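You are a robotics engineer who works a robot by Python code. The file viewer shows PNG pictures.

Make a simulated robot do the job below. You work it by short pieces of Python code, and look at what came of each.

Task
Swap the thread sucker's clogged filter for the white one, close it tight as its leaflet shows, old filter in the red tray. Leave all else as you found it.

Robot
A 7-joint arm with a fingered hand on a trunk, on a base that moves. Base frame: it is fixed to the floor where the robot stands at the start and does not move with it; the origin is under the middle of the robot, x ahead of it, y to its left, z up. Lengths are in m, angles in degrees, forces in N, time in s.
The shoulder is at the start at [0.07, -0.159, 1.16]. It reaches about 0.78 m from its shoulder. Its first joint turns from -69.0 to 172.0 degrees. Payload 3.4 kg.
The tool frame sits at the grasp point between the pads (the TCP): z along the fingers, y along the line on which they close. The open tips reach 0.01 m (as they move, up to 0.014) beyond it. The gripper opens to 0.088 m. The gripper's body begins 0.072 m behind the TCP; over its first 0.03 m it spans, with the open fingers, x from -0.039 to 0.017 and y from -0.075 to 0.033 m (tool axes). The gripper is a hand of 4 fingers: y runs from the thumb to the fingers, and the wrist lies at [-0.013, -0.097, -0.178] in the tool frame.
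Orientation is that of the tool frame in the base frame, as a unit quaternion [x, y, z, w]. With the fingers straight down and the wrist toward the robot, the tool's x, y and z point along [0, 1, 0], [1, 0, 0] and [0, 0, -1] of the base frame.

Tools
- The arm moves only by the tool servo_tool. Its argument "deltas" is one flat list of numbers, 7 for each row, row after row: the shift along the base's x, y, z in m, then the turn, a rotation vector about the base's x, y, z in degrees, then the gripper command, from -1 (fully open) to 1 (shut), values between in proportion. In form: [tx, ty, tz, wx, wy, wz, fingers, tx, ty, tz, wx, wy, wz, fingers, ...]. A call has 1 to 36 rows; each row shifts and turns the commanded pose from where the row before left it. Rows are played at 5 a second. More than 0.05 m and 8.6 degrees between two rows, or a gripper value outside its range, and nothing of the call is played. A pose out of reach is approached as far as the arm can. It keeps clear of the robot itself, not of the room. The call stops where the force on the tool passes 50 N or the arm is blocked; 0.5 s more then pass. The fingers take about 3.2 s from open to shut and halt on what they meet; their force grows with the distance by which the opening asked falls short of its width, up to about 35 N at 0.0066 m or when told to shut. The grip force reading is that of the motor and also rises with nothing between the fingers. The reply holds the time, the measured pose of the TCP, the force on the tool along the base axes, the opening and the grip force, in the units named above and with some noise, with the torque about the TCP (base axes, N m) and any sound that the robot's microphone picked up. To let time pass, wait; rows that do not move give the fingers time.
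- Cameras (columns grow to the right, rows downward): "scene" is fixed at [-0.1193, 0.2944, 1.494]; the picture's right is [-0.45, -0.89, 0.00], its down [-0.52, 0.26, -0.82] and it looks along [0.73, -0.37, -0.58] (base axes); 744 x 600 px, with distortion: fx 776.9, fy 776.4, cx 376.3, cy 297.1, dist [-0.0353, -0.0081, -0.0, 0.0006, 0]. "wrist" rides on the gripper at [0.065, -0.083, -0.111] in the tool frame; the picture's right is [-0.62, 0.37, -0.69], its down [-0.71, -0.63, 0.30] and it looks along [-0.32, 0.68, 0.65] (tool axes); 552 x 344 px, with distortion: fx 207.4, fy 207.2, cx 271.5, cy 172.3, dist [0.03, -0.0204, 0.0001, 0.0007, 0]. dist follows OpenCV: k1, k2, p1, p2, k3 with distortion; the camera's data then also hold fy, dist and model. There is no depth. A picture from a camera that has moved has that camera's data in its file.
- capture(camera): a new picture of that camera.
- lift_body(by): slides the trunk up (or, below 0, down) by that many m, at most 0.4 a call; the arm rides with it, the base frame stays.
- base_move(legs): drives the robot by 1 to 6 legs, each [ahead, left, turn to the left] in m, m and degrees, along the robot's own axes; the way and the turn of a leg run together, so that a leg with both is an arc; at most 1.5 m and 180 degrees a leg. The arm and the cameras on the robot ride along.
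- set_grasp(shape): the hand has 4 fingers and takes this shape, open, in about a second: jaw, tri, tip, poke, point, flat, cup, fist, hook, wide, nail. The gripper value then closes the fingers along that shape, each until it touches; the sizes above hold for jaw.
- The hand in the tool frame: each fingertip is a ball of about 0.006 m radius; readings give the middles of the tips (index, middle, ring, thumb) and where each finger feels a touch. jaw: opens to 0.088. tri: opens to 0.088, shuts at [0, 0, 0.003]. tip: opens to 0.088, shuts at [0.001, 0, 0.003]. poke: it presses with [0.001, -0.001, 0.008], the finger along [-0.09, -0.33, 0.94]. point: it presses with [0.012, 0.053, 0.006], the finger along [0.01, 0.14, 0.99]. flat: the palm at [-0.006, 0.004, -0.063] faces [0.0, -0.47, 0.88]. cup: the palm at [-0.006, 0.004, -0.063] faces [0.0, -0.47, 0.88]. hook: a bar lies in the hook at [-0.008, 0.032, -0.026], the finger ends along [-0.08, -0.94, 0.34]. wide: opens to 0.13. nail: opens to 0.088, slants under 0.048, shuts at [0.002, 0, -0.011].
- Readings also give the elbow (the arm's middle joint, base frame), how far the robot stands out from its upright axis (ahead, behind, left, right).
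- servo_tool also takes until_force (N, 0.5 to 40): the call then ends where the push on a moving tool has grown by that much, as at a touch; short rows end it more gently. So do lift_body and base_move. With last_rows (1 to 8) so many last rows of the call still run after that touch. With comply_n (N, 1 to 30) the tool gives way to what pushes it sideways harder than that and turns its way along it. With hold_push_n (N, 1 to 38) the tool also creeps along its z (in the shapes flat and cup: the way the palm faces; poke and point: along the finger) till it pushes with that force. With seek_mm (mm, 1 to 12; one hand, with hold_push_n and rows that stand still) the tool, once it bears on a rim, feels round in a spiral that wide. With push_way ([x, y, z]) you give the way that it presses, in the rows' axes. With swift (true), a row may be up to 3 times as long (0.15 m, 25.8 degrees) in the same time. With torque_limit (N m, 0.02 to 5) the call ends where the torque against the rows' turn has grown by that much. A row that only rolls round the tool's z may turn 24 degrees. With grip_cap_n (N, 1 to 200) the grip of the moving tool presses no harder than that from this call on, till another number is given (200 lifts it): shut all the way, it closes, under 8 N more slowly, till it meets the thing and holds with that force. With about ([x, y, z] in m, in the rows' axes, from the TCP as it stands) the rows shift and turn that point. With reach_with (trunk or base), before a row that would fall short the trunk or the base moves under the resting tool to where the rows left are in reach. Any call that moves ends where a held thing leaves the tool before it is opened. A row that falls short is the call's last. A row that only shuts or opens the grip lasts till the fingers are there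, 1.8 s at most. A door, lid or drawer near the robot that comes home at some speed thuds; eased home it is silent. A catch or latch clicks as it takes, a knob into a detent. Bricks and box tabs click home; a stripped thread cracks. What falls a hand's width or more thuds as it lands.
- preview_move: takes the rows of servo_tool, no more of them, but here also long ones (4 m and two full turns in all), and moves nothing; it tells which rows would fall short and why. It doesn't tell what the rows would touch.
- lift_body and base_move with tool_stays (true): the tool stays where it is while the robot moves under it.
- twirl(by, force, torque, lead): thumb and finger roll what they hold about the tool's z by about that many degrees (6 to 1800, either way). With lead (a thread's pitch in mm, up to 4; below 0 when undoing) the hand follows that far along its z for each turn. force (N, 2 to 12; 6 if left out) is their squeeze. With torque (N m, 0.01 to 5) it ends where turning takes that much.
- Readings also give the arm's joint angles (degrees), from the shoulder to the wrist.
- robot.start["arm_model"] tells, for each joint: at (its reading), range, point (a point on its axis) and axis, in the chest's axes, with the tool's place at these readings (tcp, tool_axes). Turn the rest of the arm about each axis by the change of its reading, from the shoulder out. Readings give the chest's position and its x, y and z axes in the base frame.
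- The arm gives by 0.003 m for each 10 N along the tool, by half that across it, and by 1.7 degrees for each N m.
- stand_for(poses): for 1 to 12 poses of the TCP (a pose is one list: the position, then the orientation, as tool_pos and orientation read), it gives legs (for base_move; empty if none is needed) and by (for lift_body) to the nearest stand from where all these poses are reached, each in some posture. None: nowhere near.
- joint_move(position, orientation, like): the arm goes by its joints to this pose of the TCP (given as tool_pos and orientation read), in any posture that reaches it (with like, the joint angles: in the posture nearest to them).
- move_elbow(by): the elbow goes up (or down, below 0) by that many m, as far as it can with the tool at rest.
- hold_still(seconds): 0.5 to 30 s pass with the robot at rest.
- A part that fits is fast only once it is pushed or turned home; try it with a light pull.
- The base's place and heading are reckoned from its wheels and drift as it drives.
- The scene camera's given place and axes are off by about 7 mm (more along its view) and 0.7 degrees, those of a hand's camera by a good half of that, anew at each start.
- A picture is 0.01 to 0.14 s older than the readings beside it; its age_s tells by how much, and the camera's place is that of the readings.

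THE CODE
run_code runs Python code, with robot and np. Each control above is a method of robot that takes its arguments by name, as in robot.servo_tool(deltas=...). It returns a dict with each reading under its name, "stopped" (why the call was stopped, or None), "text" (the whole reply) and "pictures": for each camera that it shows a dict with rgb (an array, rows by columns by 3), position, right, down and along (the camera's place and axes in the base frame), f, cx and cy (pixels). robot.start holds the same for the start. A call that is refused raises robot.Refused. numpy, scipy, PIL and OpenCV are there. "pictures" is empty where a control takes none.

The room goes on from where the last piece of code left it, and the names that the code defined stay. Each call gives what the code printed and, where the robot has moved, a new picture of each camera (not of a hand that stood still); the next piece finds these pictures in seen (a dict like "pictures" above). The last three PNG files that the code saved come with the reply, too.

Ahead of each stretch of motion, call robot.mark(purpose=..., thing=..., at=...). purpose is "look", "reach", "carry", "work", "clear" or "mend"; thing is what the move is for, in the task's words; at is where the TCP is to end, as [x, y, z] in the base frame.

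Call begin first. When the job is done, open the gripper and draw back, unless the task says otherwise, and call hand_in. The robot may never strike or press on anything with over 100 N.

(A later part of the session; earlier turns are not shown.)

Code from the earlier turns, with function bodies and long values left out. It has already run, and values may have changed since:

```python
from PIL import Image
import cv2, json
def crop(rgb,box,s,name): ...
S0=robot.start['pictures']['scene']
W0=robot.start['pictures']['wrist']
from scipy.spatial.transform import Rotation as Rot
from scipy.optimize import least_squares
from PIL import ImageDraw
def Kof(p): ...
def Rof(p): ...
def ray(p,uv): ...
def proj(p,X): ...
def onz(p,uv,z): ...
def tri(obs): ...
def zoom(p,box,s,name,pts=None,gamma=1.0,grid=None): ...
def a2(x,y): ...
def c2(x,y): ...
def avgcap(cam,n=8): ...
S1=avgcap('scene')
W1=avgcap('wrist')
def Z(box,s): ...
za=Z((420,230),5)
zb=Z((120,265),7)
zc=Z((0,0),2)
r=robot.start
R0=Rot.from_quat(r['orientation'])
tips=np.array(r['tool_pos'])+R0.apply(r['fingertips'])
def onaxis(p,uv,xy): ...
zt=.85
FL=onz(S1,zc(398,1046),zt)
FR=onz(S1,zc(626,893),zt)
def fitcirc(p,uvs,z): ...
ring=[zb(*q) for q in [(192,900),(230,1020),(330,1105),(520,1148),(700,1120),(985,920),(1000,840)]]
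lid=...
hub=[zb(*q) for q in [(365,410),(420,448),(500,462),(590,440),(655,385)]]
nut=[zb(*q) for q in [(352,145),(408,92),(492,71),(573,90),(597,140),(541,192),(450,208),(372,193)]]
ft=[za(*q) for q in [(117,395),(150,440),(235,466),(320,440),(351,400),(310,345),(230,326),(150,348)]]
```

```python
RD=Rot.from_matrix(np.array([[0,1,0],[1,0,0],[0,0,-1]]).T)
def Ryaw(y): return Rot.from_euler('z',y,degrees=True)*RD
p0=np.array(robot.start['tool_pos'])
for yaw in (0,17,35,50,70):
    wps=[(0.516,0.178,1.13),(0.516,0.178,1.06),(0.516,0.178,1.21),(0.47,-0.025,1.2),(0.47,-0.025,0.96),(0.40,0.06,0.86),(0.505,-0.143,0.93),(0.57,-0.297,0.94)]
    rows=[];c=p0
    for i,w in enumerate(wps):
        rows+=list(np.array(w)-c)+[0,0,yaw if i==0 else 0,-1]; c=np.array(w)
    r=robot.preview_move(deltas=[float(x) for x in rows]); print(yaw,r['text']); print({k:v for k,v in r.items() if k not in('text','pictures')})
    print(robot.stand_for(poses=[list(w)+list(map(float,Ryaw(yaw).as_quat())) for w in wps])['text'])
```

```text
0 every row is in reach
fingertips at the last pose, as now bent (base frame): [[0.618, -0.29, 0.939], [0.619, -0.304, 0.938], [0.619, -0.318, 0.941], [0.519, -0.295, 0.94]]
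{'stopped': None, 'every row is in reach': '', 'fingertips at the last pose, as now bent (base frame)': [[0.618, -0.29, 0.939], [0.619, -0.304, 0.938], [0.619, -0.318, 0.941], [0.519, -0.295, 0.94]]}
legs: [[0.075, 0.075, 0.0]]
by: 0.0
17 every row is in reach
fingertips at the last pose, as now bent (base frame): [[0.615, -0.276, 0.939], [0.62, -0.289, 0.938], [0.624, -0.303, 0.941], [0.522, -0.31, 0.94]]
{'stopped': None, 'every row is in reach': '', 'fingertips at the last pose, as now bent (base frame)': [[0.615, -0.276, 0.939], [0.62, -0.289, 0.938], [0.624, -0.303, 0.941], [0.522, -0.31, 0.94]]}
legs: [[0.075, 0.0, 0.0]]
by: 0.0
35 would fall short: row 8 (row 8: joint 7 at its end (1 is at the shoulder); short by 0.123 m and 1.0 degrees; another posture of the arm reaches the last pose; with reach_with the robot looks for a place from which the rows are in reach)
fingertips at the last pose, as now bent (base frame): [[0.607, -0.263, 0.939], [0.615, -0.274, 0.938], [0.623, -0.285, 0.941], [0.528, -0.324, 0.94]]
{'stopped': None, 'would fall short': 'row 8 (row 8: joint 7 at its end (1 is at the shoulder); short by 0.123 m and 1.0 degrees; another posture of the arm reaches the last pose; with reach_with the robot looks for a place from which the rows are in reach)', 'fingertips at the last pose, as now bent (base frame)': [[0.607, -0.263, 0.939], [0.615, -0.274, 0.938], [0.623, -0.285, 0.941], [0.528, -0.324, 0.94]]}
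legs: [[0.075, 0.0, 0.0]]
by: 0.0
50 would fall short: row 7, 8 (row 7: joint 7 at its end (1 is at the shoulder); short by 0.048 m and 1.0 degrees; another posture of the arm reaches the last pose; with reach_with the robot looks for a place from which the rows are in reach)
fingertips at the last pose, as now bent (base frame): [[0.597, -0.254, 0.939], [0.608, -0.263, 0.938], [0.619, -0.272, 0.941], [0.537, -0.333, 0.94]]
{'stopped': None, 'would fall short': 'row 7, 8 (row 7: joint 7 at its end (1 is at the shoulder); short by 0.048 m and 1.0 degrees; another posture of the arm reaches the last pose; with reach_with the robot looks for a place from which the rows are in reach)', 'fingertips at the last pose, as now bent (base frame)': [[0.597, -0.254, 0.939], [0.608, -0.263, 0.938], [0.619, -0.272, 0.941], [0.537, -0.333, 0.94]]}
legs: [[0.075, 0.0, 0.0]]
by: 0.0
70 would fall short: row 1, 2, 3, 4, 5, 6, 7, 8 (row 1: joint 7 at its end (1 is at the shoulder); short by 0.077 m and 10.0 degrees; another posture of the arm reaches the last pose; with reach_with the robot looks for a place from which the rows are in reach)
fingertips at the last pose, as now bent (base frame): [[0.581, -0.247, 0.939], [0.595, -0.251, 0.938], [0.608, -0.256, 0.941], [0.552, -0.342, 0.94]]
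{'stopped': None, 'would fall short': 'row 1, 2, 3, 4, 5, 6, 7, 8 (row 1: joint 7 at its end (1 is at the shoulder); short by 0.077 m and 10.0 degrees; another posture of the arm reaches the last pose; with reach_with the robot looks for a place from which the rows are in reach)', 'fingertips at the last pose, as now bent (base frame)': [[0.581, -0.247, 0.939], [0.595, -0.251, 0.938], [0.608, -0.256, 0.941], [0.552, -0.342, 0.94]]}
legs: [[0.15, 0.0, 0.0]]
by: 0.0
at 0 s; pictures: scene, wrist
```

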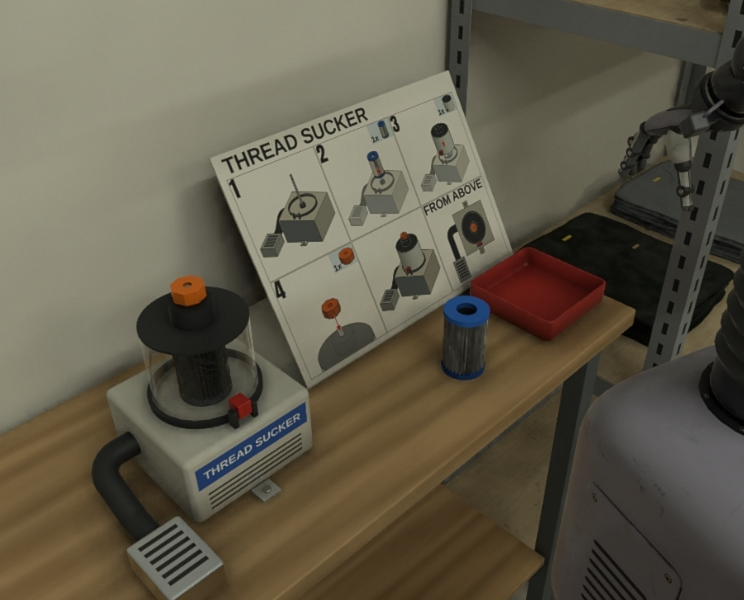

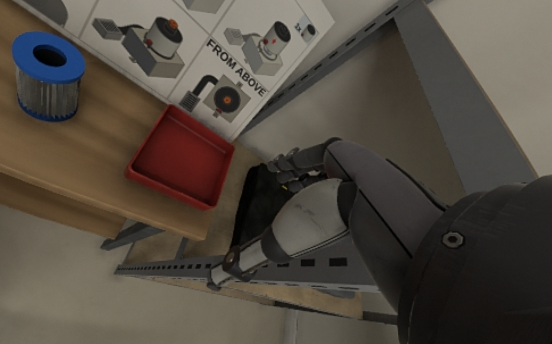

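```python
Pn=np.array([onz(S1,u,1.07)[:2] for u in nut])-[.5148,.1783]
print('nut corners',np.degrees(np.arctan2(Pn[:,1],Pn[:,0]))%45)
ST={'r':robot.start,'g':-1.0}
def upd(r,show=True):
    ST['r']=r
    if show:
        skip=('elbow','trunk','robot x','stands','chest')
        print('\n'.join(l for l in r['text'].split('\n') if not l.startswith(skip))); print('--')
    return r
def pose():
    r=ST['r']; return np.array(r['tool_pos']),Rot.from_quat(r['orientation'])
def gw(w): return float(np.clip(1-2*w/0.088,-1,1))
def plan(wps,R=None,g=None,v=0.04,blend=0.03,nmin=2):
    p,Rc=pose(); P=[p]+[np.array(w,float) for w in wps]
    pts=[P[0]]
    for i in range(1,len(P)-1):
        a,b,c=P[i-1],P[i],P[i+1]; la,lc=np.linalg.norm(b-a),np.linalg.norm(c-b)
        A=b+(a-b)/la*min(blend,la/2); C=b+(c-b)/lc*min(blend,lc/2)
        for t in np.linspace(0,1,12): pts.append((1-t)**2*A+2*t*(1-t)*b+t*t*C)
    pts.append(P[-1]); pts=np.array(pts); s=np.r_[0,np.cumsum(np.linalg.norm(np.diff(pts,axis=0),axis=1)+1e-9)]
    rv=np.zeros(3) if R is None else (R*Rc.inv()).as_rotvec(degrees=True)
    n=nmin
    while True:
        w=np.minimum(1,np.minimum(np.arange(1,n+1),np.arange(n,0,-1))/3.); w/=w.sum()
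        if (w.max()*s[-1]<=v and w.max()*np.linalg.norm(rv)<=7) or n>=36: break
        n+=1
    u=np.r_[0,np.cumsum(w)]; X=np.array([np.interp(u*s[-1],s,pts[:,k]) for k in range(3)]).T
    g0=ST['g']; g1=g0 if g is None else g
    rows=[]
    for i in range(n): rows+=list(X[i+1]-X[i])+list(rv*w[i])+[float(np.clip(g0+(g1-g0)*(i+1)/n,-1,1))]
    return [float(x) for x in rows],g1
def go(wps,R=None,g=None,v=0.04,blend=0.03,nmin=2,show=True,**kw):
    rows,g1=plan(wps,R,g,v,blend,nmin); r=robot.servo_tool(deltas=rows,**kw); ST['g']=g1; return upd(r,show)
VIEWS={}
def snap(name,n=5):
    w=avgcap('wrist',n); s=avgcap('scene',n); p,R=pose(); w['tcp']=p; w['R']=R; w['tips']=np.array(ST['r']['fingertips']); VIEWS[name]=(w,s); return w,s
W1['tcp'],W1['R']=pose(); W1['tips']=np.array(robot.start['fingertips']); VIEWS['v0']=(W1,S1)
robot.mark(purpose='reach',thing="the thread sucker's orange nut",at=[0.516,0.178,1.064])
upd(robot.set_grasp(shape='tip'))
go([(0.495,-0.06,1.105)],R=Ryaw(6),g=gw(0.075))
w,s=snap('v1')
zoom(w,(0,0,552,344),2.5,'c.png',grid=50,gamma=.7)
```

```text
nut corners [22.389  17.9611 21.4924 20.5828 18.0089 15.7187 17.6406 21.0918]
time: 0.9
tool_pos: [0.4689, -0.3514, 1.0791]
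orientation: [0.707, 0.707, 0.0, 0.0]
force: [-0.1, 0.5, 0.1]
wrist_torque: [-0.01, 0.01, 0.01]
width: 0.0883
finger_force: 0.1
shape: tip
fingertips: [[-0.0006, 0.0498, 0.0017], [-0.0081, -0.0029, -0.0361], [-0.021, -0.0055, -0.0422], [-0.0006, -0.0504, 0.0015]]
joint angles: [151.5, 88.6, 45.9, 109.7, 83.7, 71.4, -158.1]
--
time: 4.5
tool_pos: [0.4934, -0.0597, 1.1056]
orientation: [0.669, 0.743, 0.0, -0.001]
force: [-0.6, 0.6, -0.9]
wrist_torque: [0.02, 0.0, 0.0]
width: 0.0767
finger_force: 0.1
shape: tip
fingertips: [[0.001, 0.044, 0.0044], [-0.007, -0.003, -0.0406], [-0.0203, -0.0061, -0.0461], [0.0001, -0.0435, 0.0031]]
joint angles: [140.5, 39.4, 55.6, 114.2, 90.9, 59.1, -113.7]
joints allow a turn about the tool's z of: [150.0, -40.0]
--
at 4 s; pictures: scene, wrist, c.png
```

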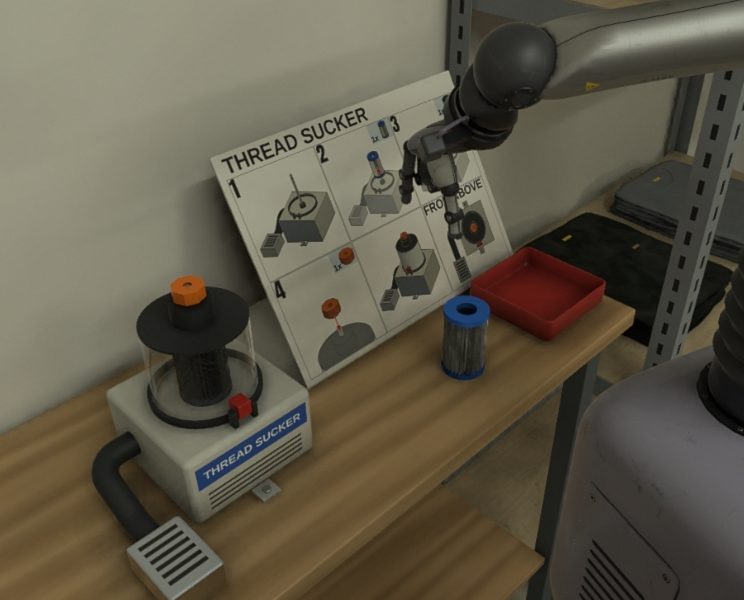

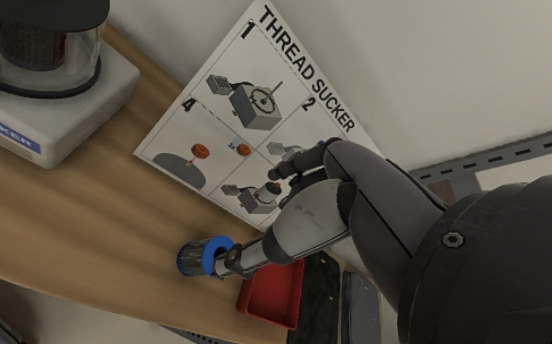

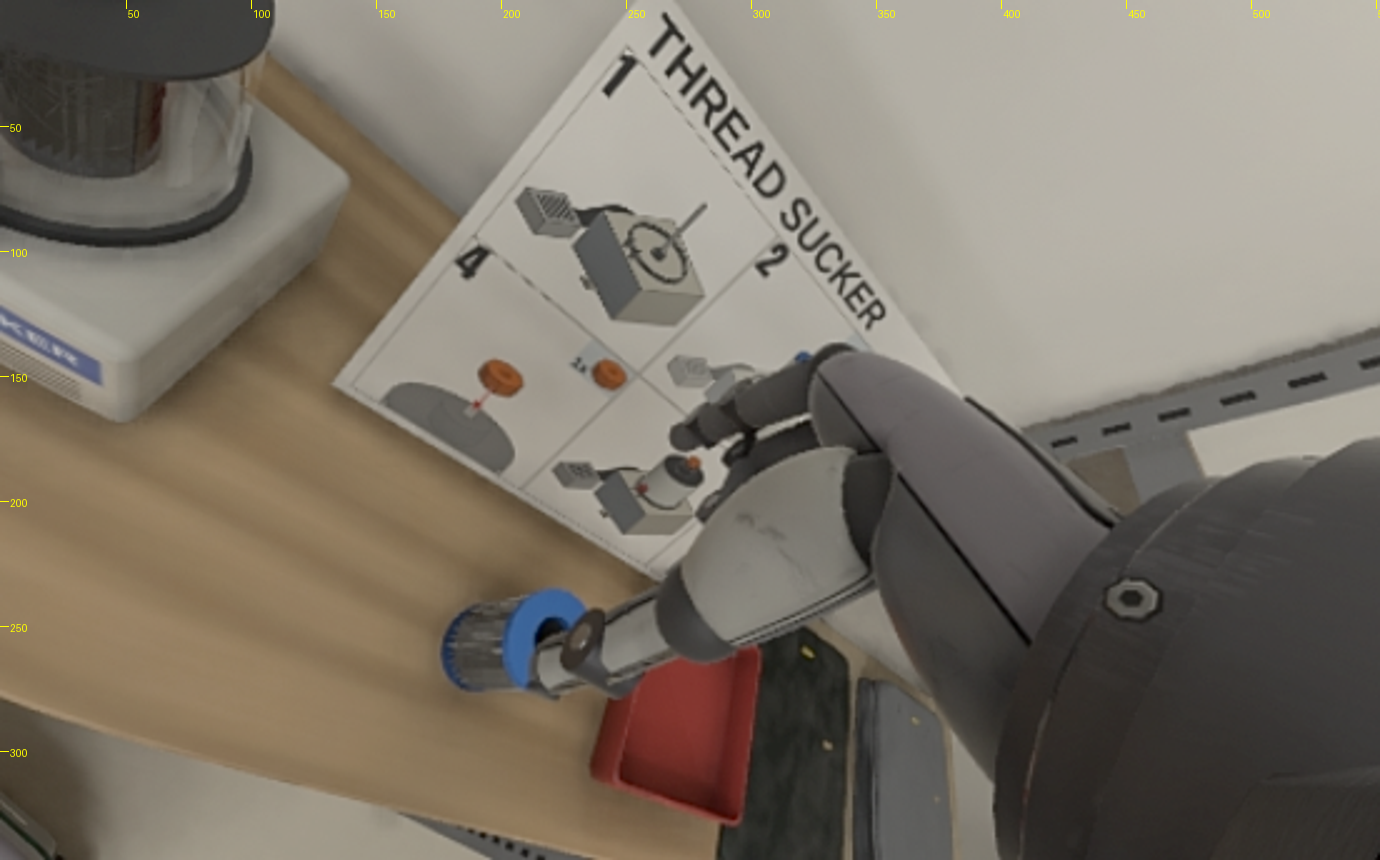

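```python
go([(0.508,0.09,1.11)],R=Ryaw(1),g=gw(0.065),show=False)
w,s=snap('v2'); zoom(w,(0,0,552,344),2.5,'b.png',grid=50,gamma=.7)
go([(0.516,0.18,1.10)],R=Ryaw(-3),g=gw(0.055))
w,s=snap('v3'); zoom(w,(0,0,552,344),2.5,'c.png',grid=50,gamma=.7)
```

```text
time: 7.9
tool_pos: [0.5147, 0.178, 1.101]
orientation: [0.726, 0.688, -0.003, -0.001]
force: [0.0, 0.5, 0.3]
wrist_torque: [0.02, -0.02, 0.02]
width: 0.0551
finger_force: 0.1
shape: tip
fingertips: [[0.0003, 0.0333, 0.0042], [-0.0084, -0.0027, -0.0388], [-0.0203, -0.0061, -0.0461], [-0.0003, -0.0345, 0.0027]]
joint angles: [128.8, -8.8, 65.7, 73.0, 99.4, 69.0, -98.1]
joints allow a turn about the tool's z of: [20.0, -60.0]
--
at 8 s; pictures: scene, wrist, b.png, c.png
```

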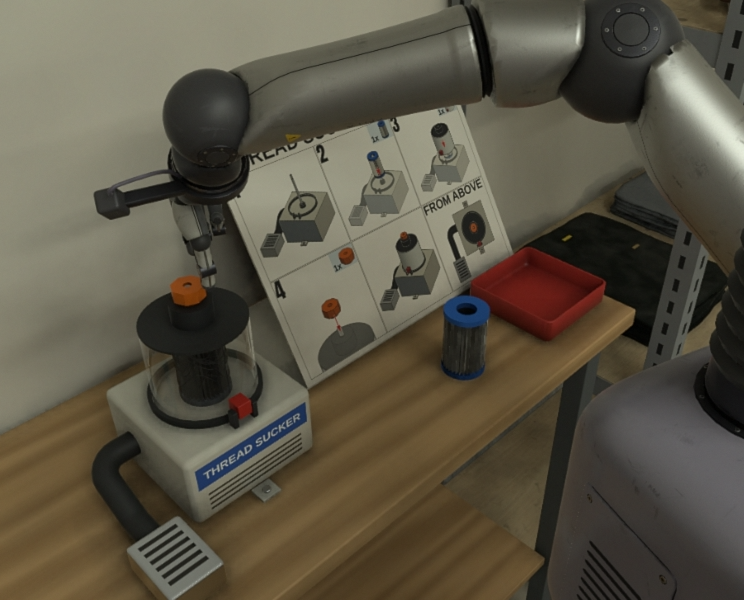

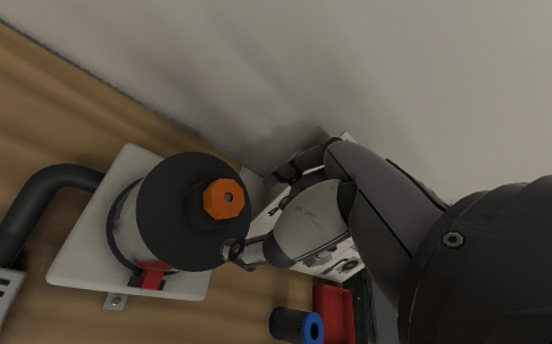

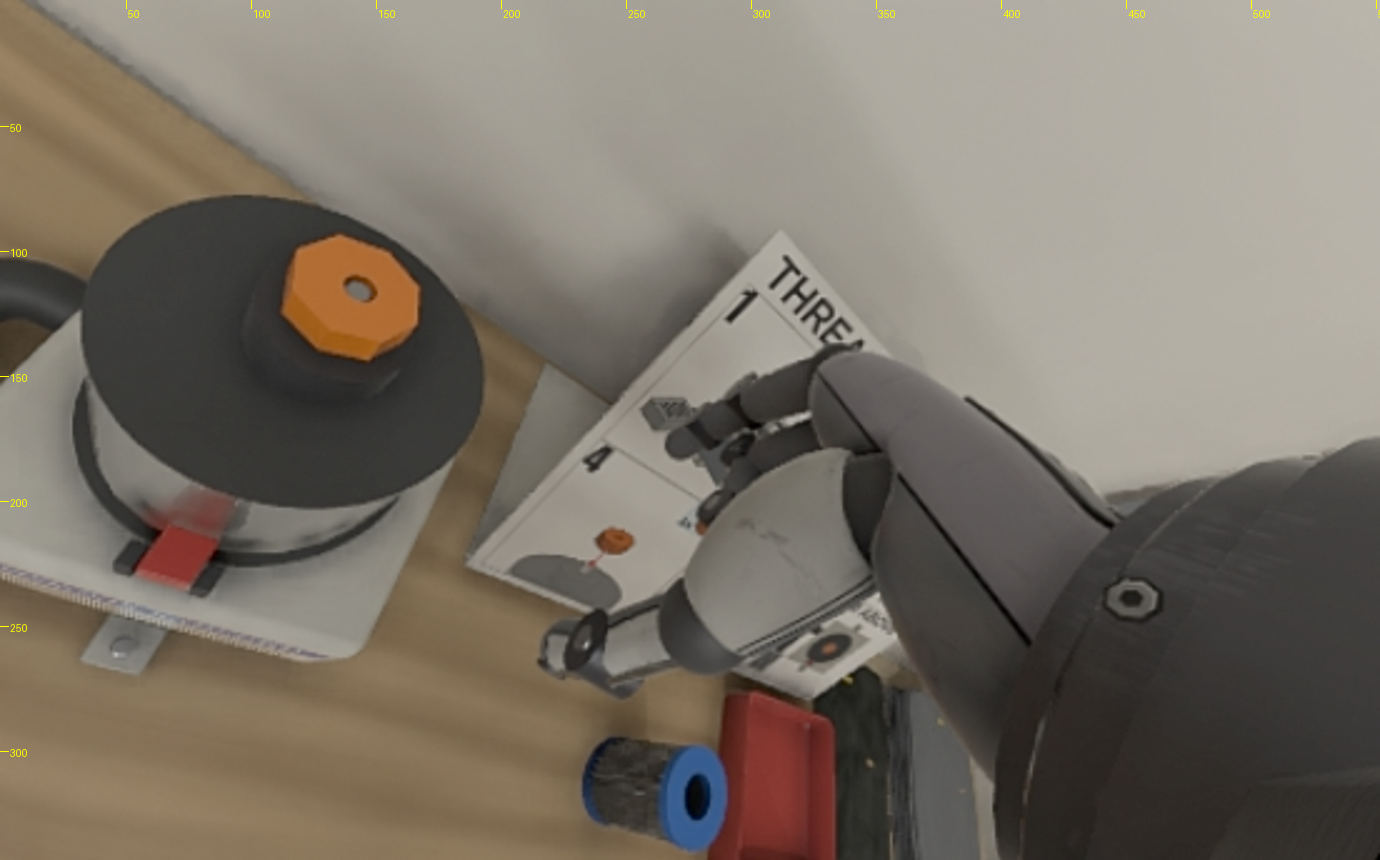

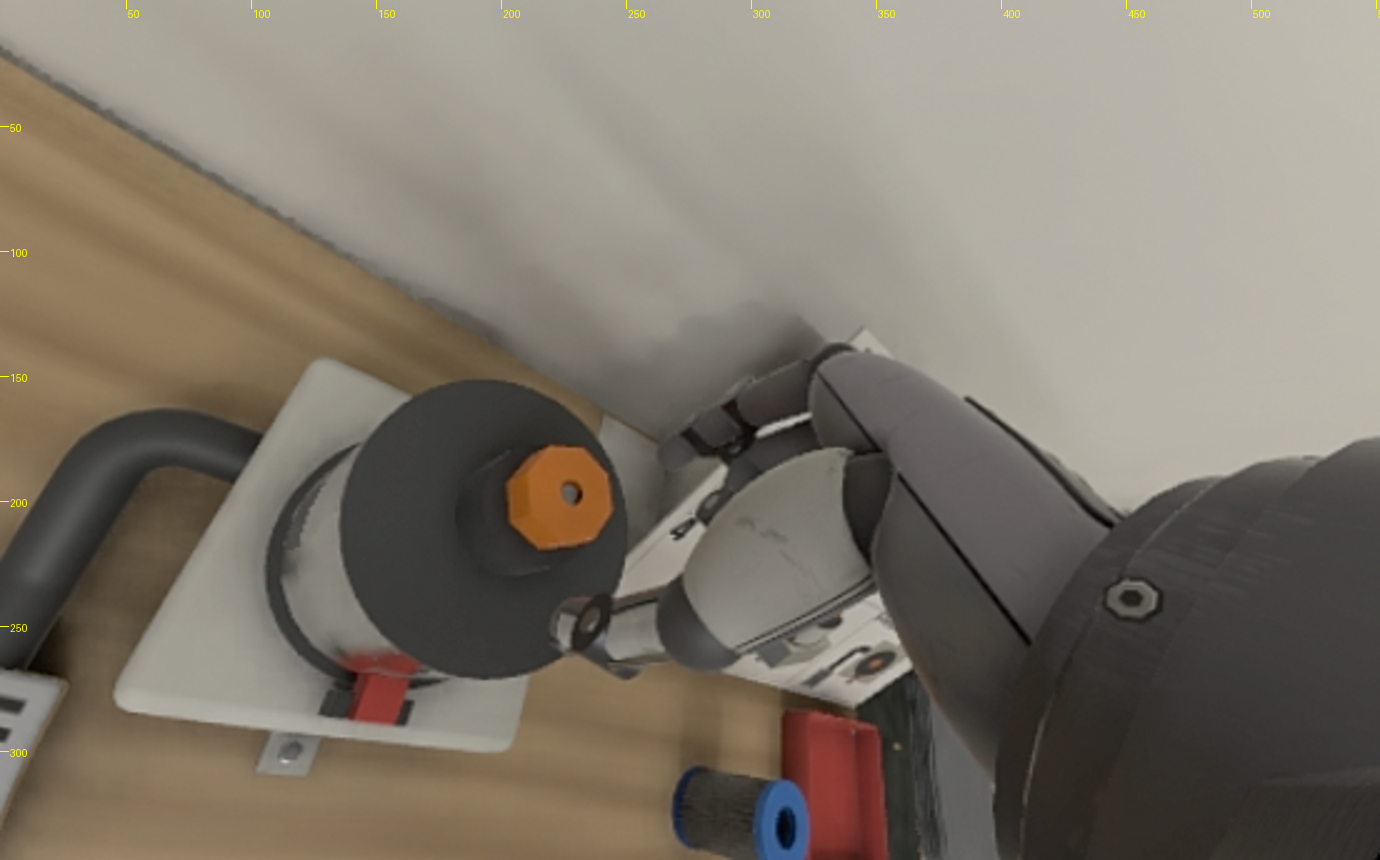

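```python
def tiles(items,name,h=12,s=12,cols=4,gamma=.7):
    n=len(items); rows=(n+cols-1)//cols; T=(2*h+1)*s
    out=Image.new('RGB',(cols*T,rows*T)); d=ImageDraw.Draw(out)
    for i,(lab,p,uv) in enumerate(items):
        u,v=uv; rgb=(255*(p['rgb']/255.)**gamma).astype(np.uint8)
        M=np.array([[s,0,T/2-.5-u*s],[0,s,T/2-.5-v*s]])
        t=cv2.warpAffine(rgb,M,(T,T),flags=cv2.INTER_CUBIC)
        x0,y0=(i%cols)*T,(i//cols)*T; out.paste(Image.fromarray(t),(x0,y0))
        cx,cy=x0+T/2,y0+T/2
        d.line([cx-5,cy,cx+5,cy],fill=(0,255,0)); d.line([cx,cy-5,cx,cy+5],fill=(0,255,0))
        d.text((x0+3,y0+3),f'{lab} {u:.1f},{v:.1f}',fill=(255,255,0)); d.rectangle([x0,y0,x0+T,y0+T],outline=(255,255,255))
    out.save(name)
def blob(p,uv,kind='orange',h=14):
    rgb=p['rgb'].astype(float); u,v=int(round(uv[0])),int(round(uv[1]))
    y0,x0=max(v-h,0),max(u-h,0); sub=rgb[y0:v+h+1,x0:u+h+1]
    sc=(sub[...,0]-sub[...,2])
    sc=sc-np.percentile(sc,20); m=(sc>0.3*sc[v-y0-1:v-y0+2,u-x0-1:u-x0+2].max()).astype(np.uint8)
    from scipy import ndimage as ni
    m=ni.binary_fill_holes(m); lab,_=ni.label(m); m=lab==lab[v-y0,u-x0]
    ys,xs=np.nonzero(m); return (xs.mean()+x0,ys.mean()+y0)
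zw=Z((0,0),2.5)
C={'S':S1}; C.update({k:v[0] for k,v in VIEWS.items()})
OBS={
'nuthole':{'S':zb(472,138),'v2':zw(360,289),'v3':zw(572,492)},
'screw':{'S':zc(533,978),'v2':zw(123,646),'v3':zw(292,750)},
'fhole':{'S':za(234,394),'v0':zw(124,139),'v2':zw(697,797),'v3':zw(786,829)},
'LTL':{'S':zc(420,317),'v2':zw(781,230),'v3':zw(864,327)},
'LBL':{'v1':zw(331,384),'v2':zw(466,564)},
'LTR':{'S':zc(897,141),'v0':zw(836,55)},
'n4':{'S':zc(662,616),'v1':zw(501,377),'v2':zw(615,541)},
'n4s':{'S':zc(692,511),'v1':zw(609,374)},
'n5':{'S':zc(808,471),'v0':zw(432,61),'v1':zw(692,463)},
'n6':{'S':zc(947,454),'v0':zw(568,250),'v2':zw(829,648),'v3':zw(876,664)},
'y1':{'S':zc(1134,476),'v0':zw(711,468),'v1':zw(808,652)},
'y2':{'S':zc(1271,492),'v1':zw(828,745),'v2':zw(870,762),'v3':zw(897,746)},
'pl1':{'S':zc(529,1004),'v2':zw(80,659),'v3':zw(256,772)},
'pl2':{'S':zc(563,979),'v2':zw(139,675),'v3':zw(307,776)},
'x1':{'S':zc(703,484),'v1':zw(641,378)},
'x2':{'S':zc(841,414),'v0':zw(526,86)},
}
for k in('n4','n4s','n5','n6','y1','y2'):
    for c in OBS[k]: OBS[k][c]=blob(C[c],OBS[k][c],h=14 if k in('n4','n4s') else 7)
items=[(k+' '+c,C[c],uv) for k in OBS for c,uv in OBS[k].items()]
tiles(items[:16],'a.png'); tiles(items[16:32],'b.png'); tiles(items[32:],'c.png')
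```

```text
at 8 s; pictures: a.png, b.png, c.png
```

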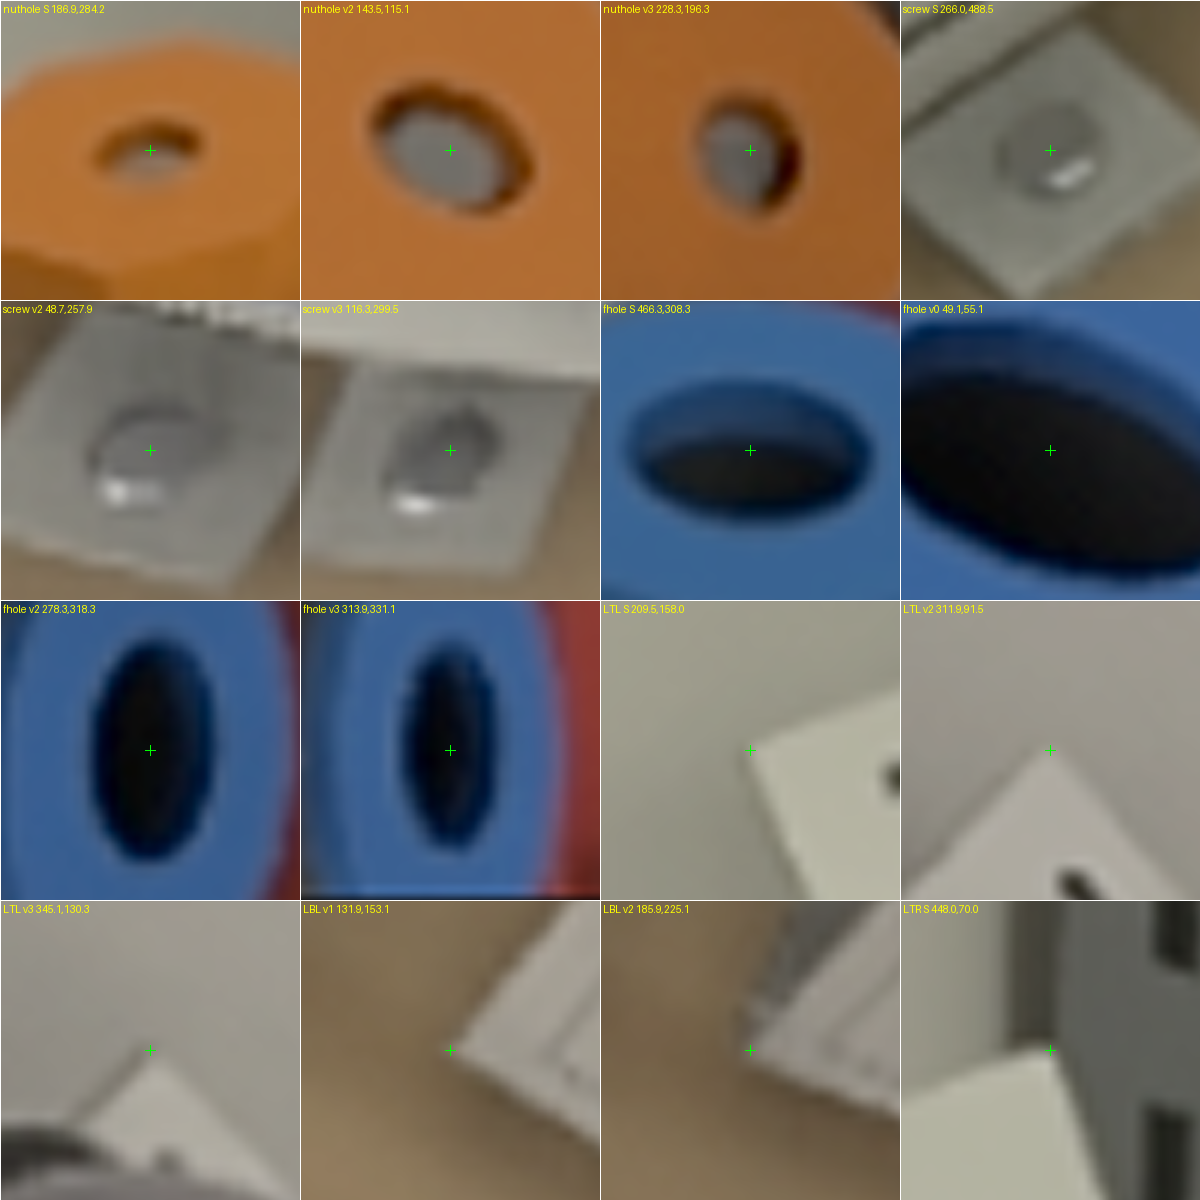

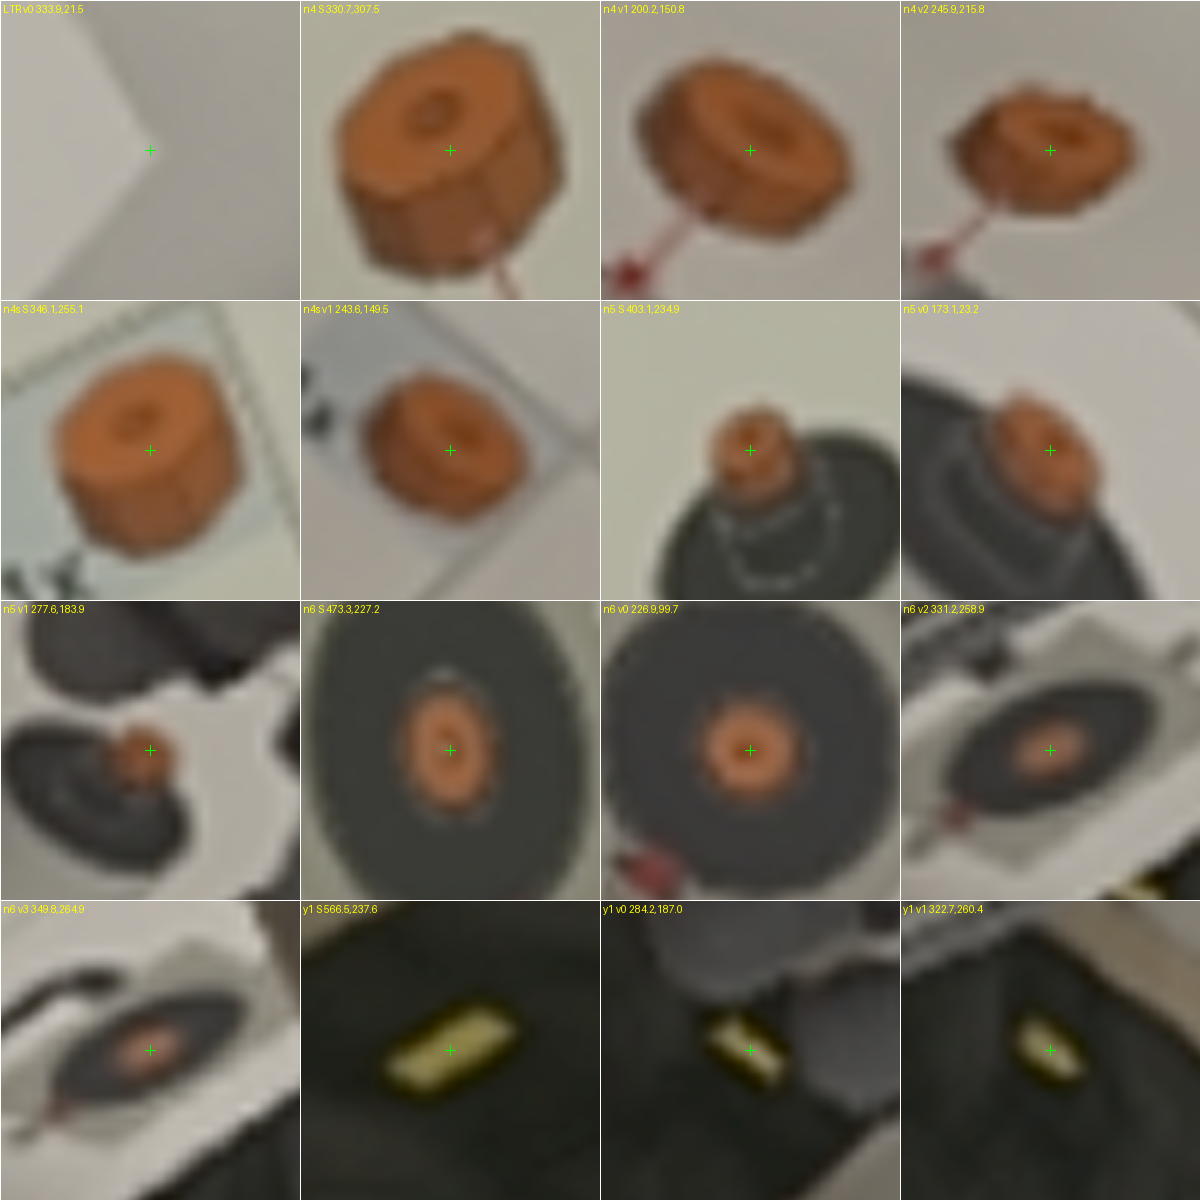

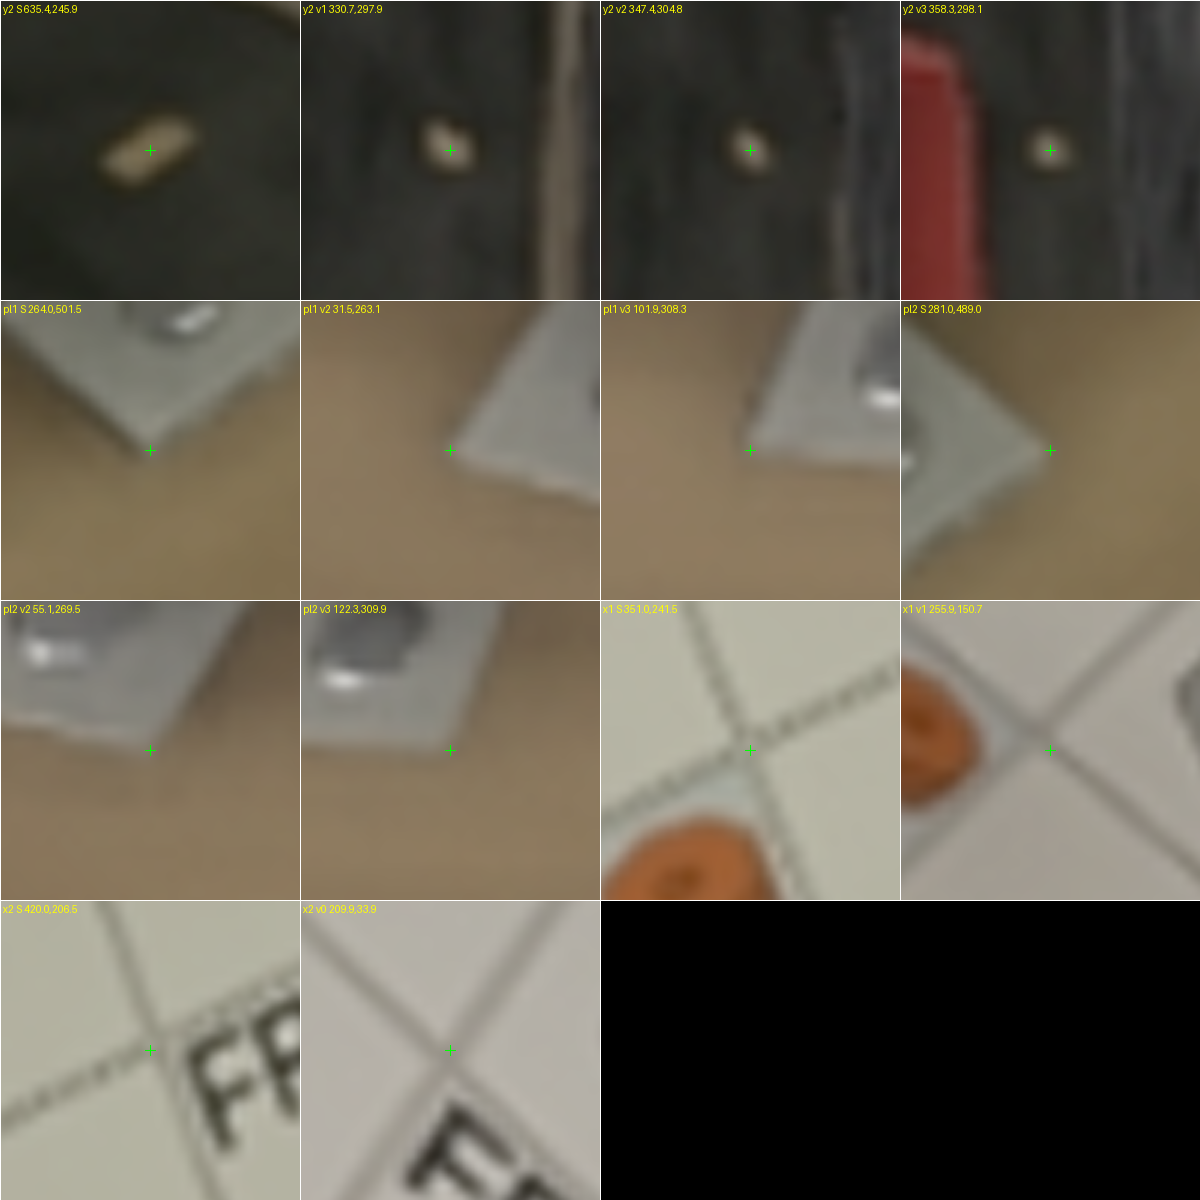

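```python
def adj(k,c,du,dv): u,v=OBS[k][c]; OBS[k][c]=(u+du,v+dv)
adj('nuthole','S',0,.3);adj('nuthole','v3',-.1,.4);adj('nuthole','v2',.1,-.1);adj('n5','v1',-.8,.8);adj('n5','S',.3,.5);adj('n5','v0',-.5,.6);adj('x1','v1',-1.2,-1.3);adj('x2','S',.6,-.5);adj('x2','v0',-.3,.6);adj('fhole','v2',.3,0)
def fixS(p,x):
    q=dict(p); dR=Rot.from_rotvec(x[3:6]); q['position']=np.array(p['position'])+x[:3]
    for k in('right','down','along'): q[k]=dR.apply(p[k])
    return q
def fixW(p,x,e=np.zeros(6)):
    # x: offset in the camera's own axes
    q=dict(p); Rw=Rof(p).T; q['position']=np.array(p['position'])+Rw@x[:3]+e[:3]
    Rn=Rot.from_rotvec(e[3:]).as_matrix()@Rw@Rot.from_rotvec(x[3:6]).as_matrix()
    q['right'],q['down'],q['along']=Rn.T
    return q
TIPOBS=[] # (view, 'w'/'s', finger index, uv, sigma)
PRIOR={}
def bundle():
    global XS,XW,PTS,EV
    keys=list(OBS); vs=list(VIEWS)
    for v in vs: C[v]=VIEWS[v][0]
    X0=np.r_[np.zeros(12+6*len(vs)),np.concatenate([tri([(C[c],uv) for c,uv in OBS[k].items()])[0] for k in keys])]
    def f(x):
        cams={'S':fixS(S1,x[:6])}
        for i,v in enumerate(vs): cams[v]=fixW(C[v],x[6:12],x[12+6*i:18+6*i])
        P=x[12+6*len(vs):].reshape(-1,3); r=[]
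        for k,X in zip(keys,P):
            for c,uv in OBS[k].items(): r+=list((proj(cams[c],X)[0]-uv)/0.4)
        for v,c,fi,uv,sg in TIPOBS:
            w=VIEWS[v][0]; X=w['tcp']+w['R'].apply(w['tips'][fi])
            r+=list((proj(cams['S'] if c=='s' else fixW(w,x[6:12]),X)[0]-uv)/sg)
        for k,(X,sg) in PRIOR.items(): r+=list((P[keys.index(k)]-X)/sg)
        r+=list(x[:3]/.007)+list(x[3:6]/np.radians(.6))+list(x[6:9]/.004)+list(x[9:12]/np.radians(.4))
        for i in range(len(vs)): r+=list(x[12+6*i:15+6*i]/.0004)+list(x[15+6*i:18+6*i]/np.radians(.06))
        return np.array(r)
    s=least_squares(f,X0,x_scale=.001,loss='soft_l1',f_scale=2); x=s.x
    cov=np.linalg.inv(s.jac.T@s.jac); sd=np.sqrt(np.diag(cov))
    XS,XW=x[:6],x[6:12]; n=12+6*len(vs); PTS=dict(zip(keys,x[n:].reshape(-1,3))); EV={v:x[12+6*i:18+6*i] for i,v in enumerate(vs)}
    print('rms',np.sqrt(np.mean(s.fun**2)),'max',np.abs(s.fun).max()); print('S',XS[:3],np.degrees(XS[3:]),'W',XW[:3],np.degrees(XW[3:]),sd[6:9])
    for i,k in enumerate(keys): print(k,PTS[k],sd[n+3*i:n+3*i+3])
bundle()
def tiptiles(vs):
    it=[]
    for v in vs:
        w,s=VIEWS[v]
        for fi in(0,3):
            X=w['tcp']+w['R'].apply(w['tips'][fi])
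            it.append((f'{v} w {fi}',w,proj(fixW(w,XW),X)[0])); it.append((f'{v} s {fi}',s,proj(fixS(s,XS),X)[0]))
    tiles(it,'a.png',h=18,s=8,gamma=.55)
tiptiles(['v0','v1','v2','v3'])
```

```text
rms 0.4411142553783595 max 1.4649281453769447
S [ 0.0015  0.0026 -0.001 ] [ 0.4486 -0.4328  0.5308] W [0.0039 0.0035 0.0019] [0.0464 0.2203 0.0762] [0.0037 0.0035 0.0034]
nuthole [0.5255 0.1896 1.0696] [0.0034 0.0034 0.0041]
screw [0.438  0.1611 0.85  ] [0.0039 0.0035 0.0042]
fhole [ 0.5217 -0.1352  0.9356] [0.0037 0.0035 0.0041]
LTL [0.714  0.1068 1.1082] [0.0042 0.0035 0.0046]
LBL [0.5677 0.0601 0.8507] [0.0038 0.0036 0.005 ]
LTR [ 0.8411 -0.2899  1.1095] [0.0039 0.0036 0.005 ]
n4 [ 0.627  -0.      0.9138] [0.0037 0.0035 0.0045]
n4s [ 0.6688 -0.0422  0.957 ] [0.004  0.0036 0.0049]
n5 [ 0.6931 -0.1394  0.9473] [0.0038 0.0035 0.0045]
n6 [ 0.7159 -0.2684  0.9145] [0.0039 0.0036 0.0047]
y1 [ 0.8885 -0.605   0.7134] [0.0065 0.0055 0.0067]
y2 [ 0.8039 -0.7045  0.7125] [0.005  0.0056 0.0059]
pl1 [0.425  0.1685 0.8468] [0.0039 0.0035 0.0042]
pl2 [0.4321 0.1464 0.8477] [0.0039 0.0035 0.0042]
x1 [ 0.6782 -0.0537  0.9694] [0.0042 0.0037 0.0049]
x2 [ 0.72   -0.1804  0.9702] [0.0038 0.0035 0.0046]
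at 8 s; pictures: a.png
```

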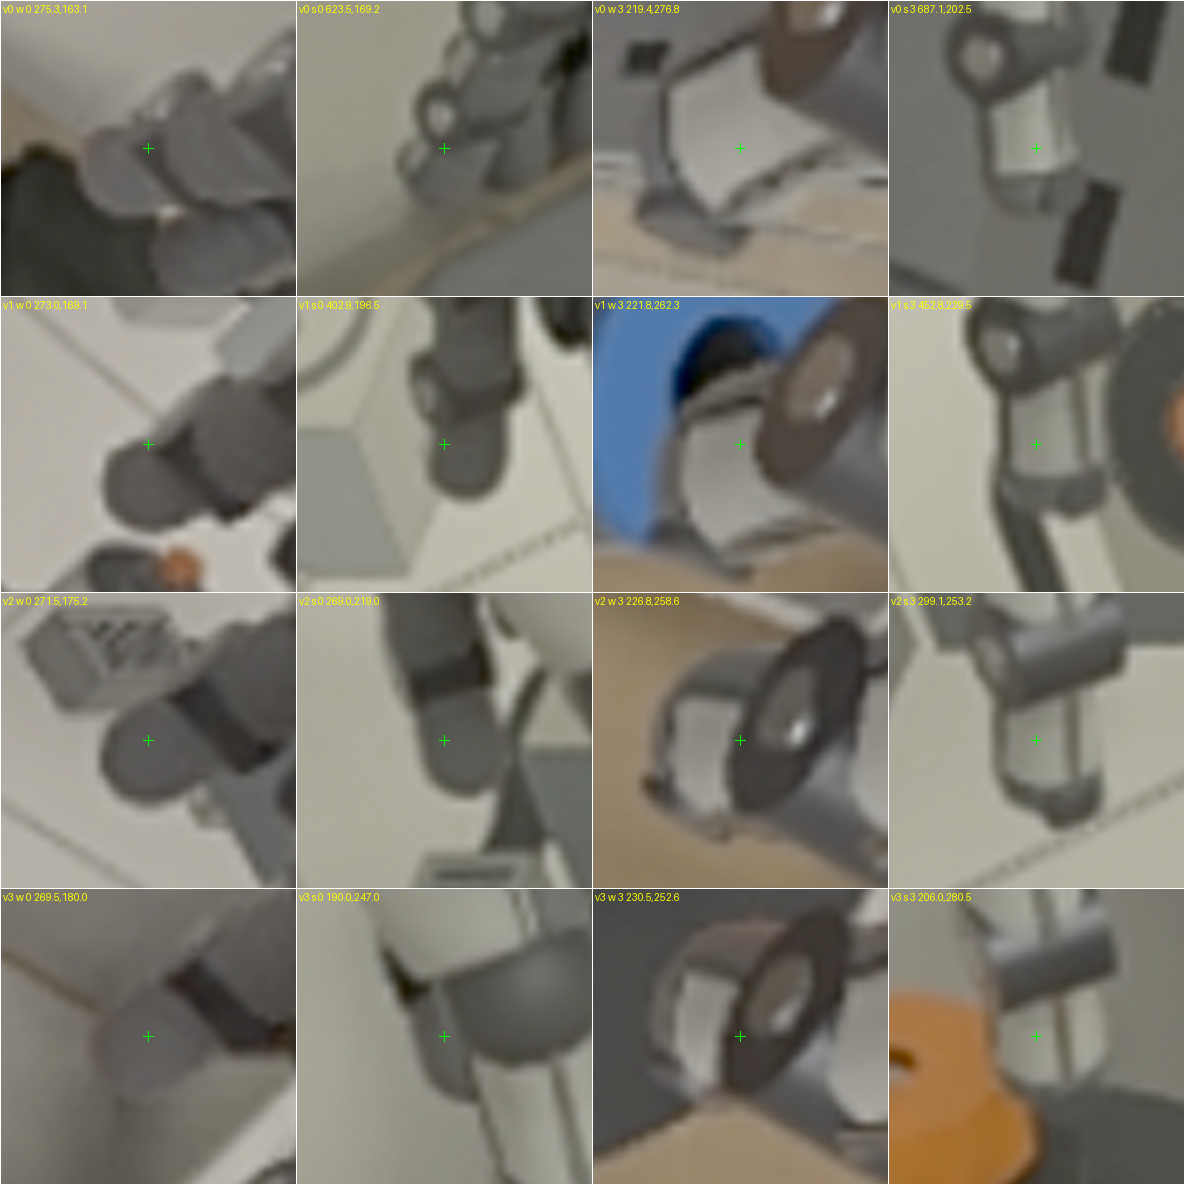

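```python
TIPOBS[:]=[('v0','w',0,(272.3,166.1),1.5),('v1','w',0,(273.2,174.2),1.5),('v2','w',0,(271.7,177.1),1.2),('v3','w',0,(268.9,181.1),1.2),
('v0','s',0,(623.9,172.5),1.5),('v1','s',0,(405.8,198.8),1),('v2','s',0,(271.5,221.1),1),('v3','s',0,(192.4,250),1.3),
('v1','s',3,(454.5,232.7),2),('v2','s',3,(300.6,257),2),('v3','s',3,(207.8,283),2)]
bundle()
def cam(v): return fixS(S1,XS) if v=='S' else fixW(VIEWS[v][0],XW,EV.get(v,np.zeros(6)))
def camS(v): return fixS(VIEWS[v][1],XS)
def circ(c,r,z,n=48): a=np.linspace(0,2*np.pi,n,endpoint=False); return np.c_[c[0]+r*np.cos(a),c[1]+r*np.sin(a),np.full(n,z)]
Sx=cam('S'); AX=PTS['nuthole'][:2].copy()
def fitz(p,uvs,xy,z0):
    from scipy.optimize import minimize_scalar
    z=minimize_scalar(lambda z:np.linalg.norm(fitcirc(p,uvs,z)[0]-xy),bounds=(z0-.05,z0+.05),method='bounded').x
    return round(z,4),fitcirc(p,uvs,z)
for n,u,z in(('ring',ring,.935),('lid',lid,1.03),('hub',hub,1.03),('nut',nut,1.07)): print(n,fitz(Sx,u,AX,z))
nb=[zb(*q) for q in [(378,268),(458,293),(552,272),(607,218)]]
print('nut bottom',fitz(Sx,nb,AX,1.05))
print('filter top',fitz(Sx,ft,PTS['fhole'][:2],.935),'bottom',fitz(Sx,[za(*q) for q in [(106,680),(135,730),(215,750),(295,730),(326,685)]],PTS['fhole'][:2],.85))
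```

```text
rms 0.5043443376677232 max 1.6526088894724846
S [0.0017 0.005  0.0019] [ 0.4042 -0.4373  0.5281] W [ 0.0044  0.0013 -0.0008] [0.0786 0.2975 0.0914] [0.0009 0.0008 0.0022]
nuthole [0.5255 0.1916 1.0728] [0.0018 0.0008 0.0015]
screw [0.4383 0.163  0.853 ] [0.0021 0.001  0.002 ]
fhole [ 0.5219 -0.1333  0.9388] [0.0019 0.0011 0.0014]
LTL [0.7137 0.1089 1.1115] [0.0031 0.0011 0.0019]
LBL [0.5679 0.0621 0.8539] [0.0023 0.0011 0.0029]
LTR [ 0.8413 -0.2879  1.113 ] [0.0027 0.0014 0.0022]
n4 [0.6271 0.002  0.9171] [0.0022 0.0011 0.0019]
n4s [ 0.6689 -0.0402  0.9603] [0.003  0.0013 0.0024]
n5 [ 0.6933 -0.1374  0.9507] [0.0021 0.0012 0.0018]
n6 [ 0.716  -0.2665  0.918 ] [0.0021 0.0014 0.0019]
y1 [ 0.8887 -0.6032  0.7172] [0.0054 0.0044 0.0048]
y2 [ 0.8043 -0.703   0.7161] [0.0037 0.0045 0.0037]
pl1 [0.4253 0.1704 0.8499] [0.0021 0.001  0.002 ]
pl2 [0.4324 0.1483 0.8507] [0.0021 0.001  0.002 ]
x1 [ 0.6783 -0.0517  0.9728] [0.0032 0.0014 0.0025]
x2 [ 0.7202 -0.1784  0.9735] [0.0021 0.0012 0.0019]
ring (np.float64(0.9393), (array([0.5255, 0.1918]), np.float64(0.0613702259487707), np.float64(0.0008194395090016793)))
lid (np.float64(1.0324), (array([0.5256, 0.1921]), np.float64(0.05694238381276002), np.float64(0.0015890594950366335)))
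hub (np.float64(1.0329), (array([0.5255, 0.1916]), np.float64(0.021345938186156755), np.float64(0.0006696842658948515)))
nut (np.float64(1.0729), (array([0.5254, 0.1914]), np.float64(0.017094036710897546), np.float64(0.00048657833546673565)))
nut bottom (np.float64(1.059), (array([0.5255, 0.1919]), np.float64(0.016971747119247475), np.float64(8.282392129537602e-05)))
filter top (np.float64(0.9392), (array([ 0.522, -0.133]), np.float64(0.028334680098605267), np.float64(0.0014783216908724889))) bottom (np.float64(0.8487), (array([ 0.5221, -0.133 ]), np.float64(0.028247468876501078), np.float64(0.0010770216273784418)))
at 8 s; pictures: none, as the robot has not moved
```

```python
robot.mark(purpose='reach',thing="the thread sucker's orange nut",at=[0.5258,0.1916,1.071])
go([(0.5258,0.1916,1.086),(0.5258,0.1916,1.0708)],R=Ryaw(-3),g=gw(0.046),v=0.012,blend=0.008)
w,s=snap('v4')
zoom(w,(170,150,330,290),7,'b.png',grid=10,gamma=.6,pts=proj(fixW(w,XW),np.r_[circ(AX,.017,1.073),[PTS['nuthole']]])); zoom(s,(130,230,270,350),7,'c.png',grid=10,gamma=.6)
```

```text
time: 9.5
tool_pos: [0.5253, 0.1933, 1.0715]
orientation: [0.725, 0.689, 0.003, 0.001]
force: [-0.5, 0.0, -0.3]
wrist_torque: [0.02, -0.04, 0.01]
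width: 0.0454
finger_force: 0.0
shape: tip
fingertips: [[0.0002, 0.0287, 0.0034], [-0.008, -0.0026, -0.0396], [-0.0203, -0.0065, -0.0469], [-0.0004, -0.0292, 0.0015]]
joint angles: [125.0, -12.6, 63.4, 69.4, 97.1, 66.5, -96.6]
joints allow a turn about the tool's z of: [10.0, -60.0]
--
at 10 s; pictures: scene, wrist, b.png, c.png
```

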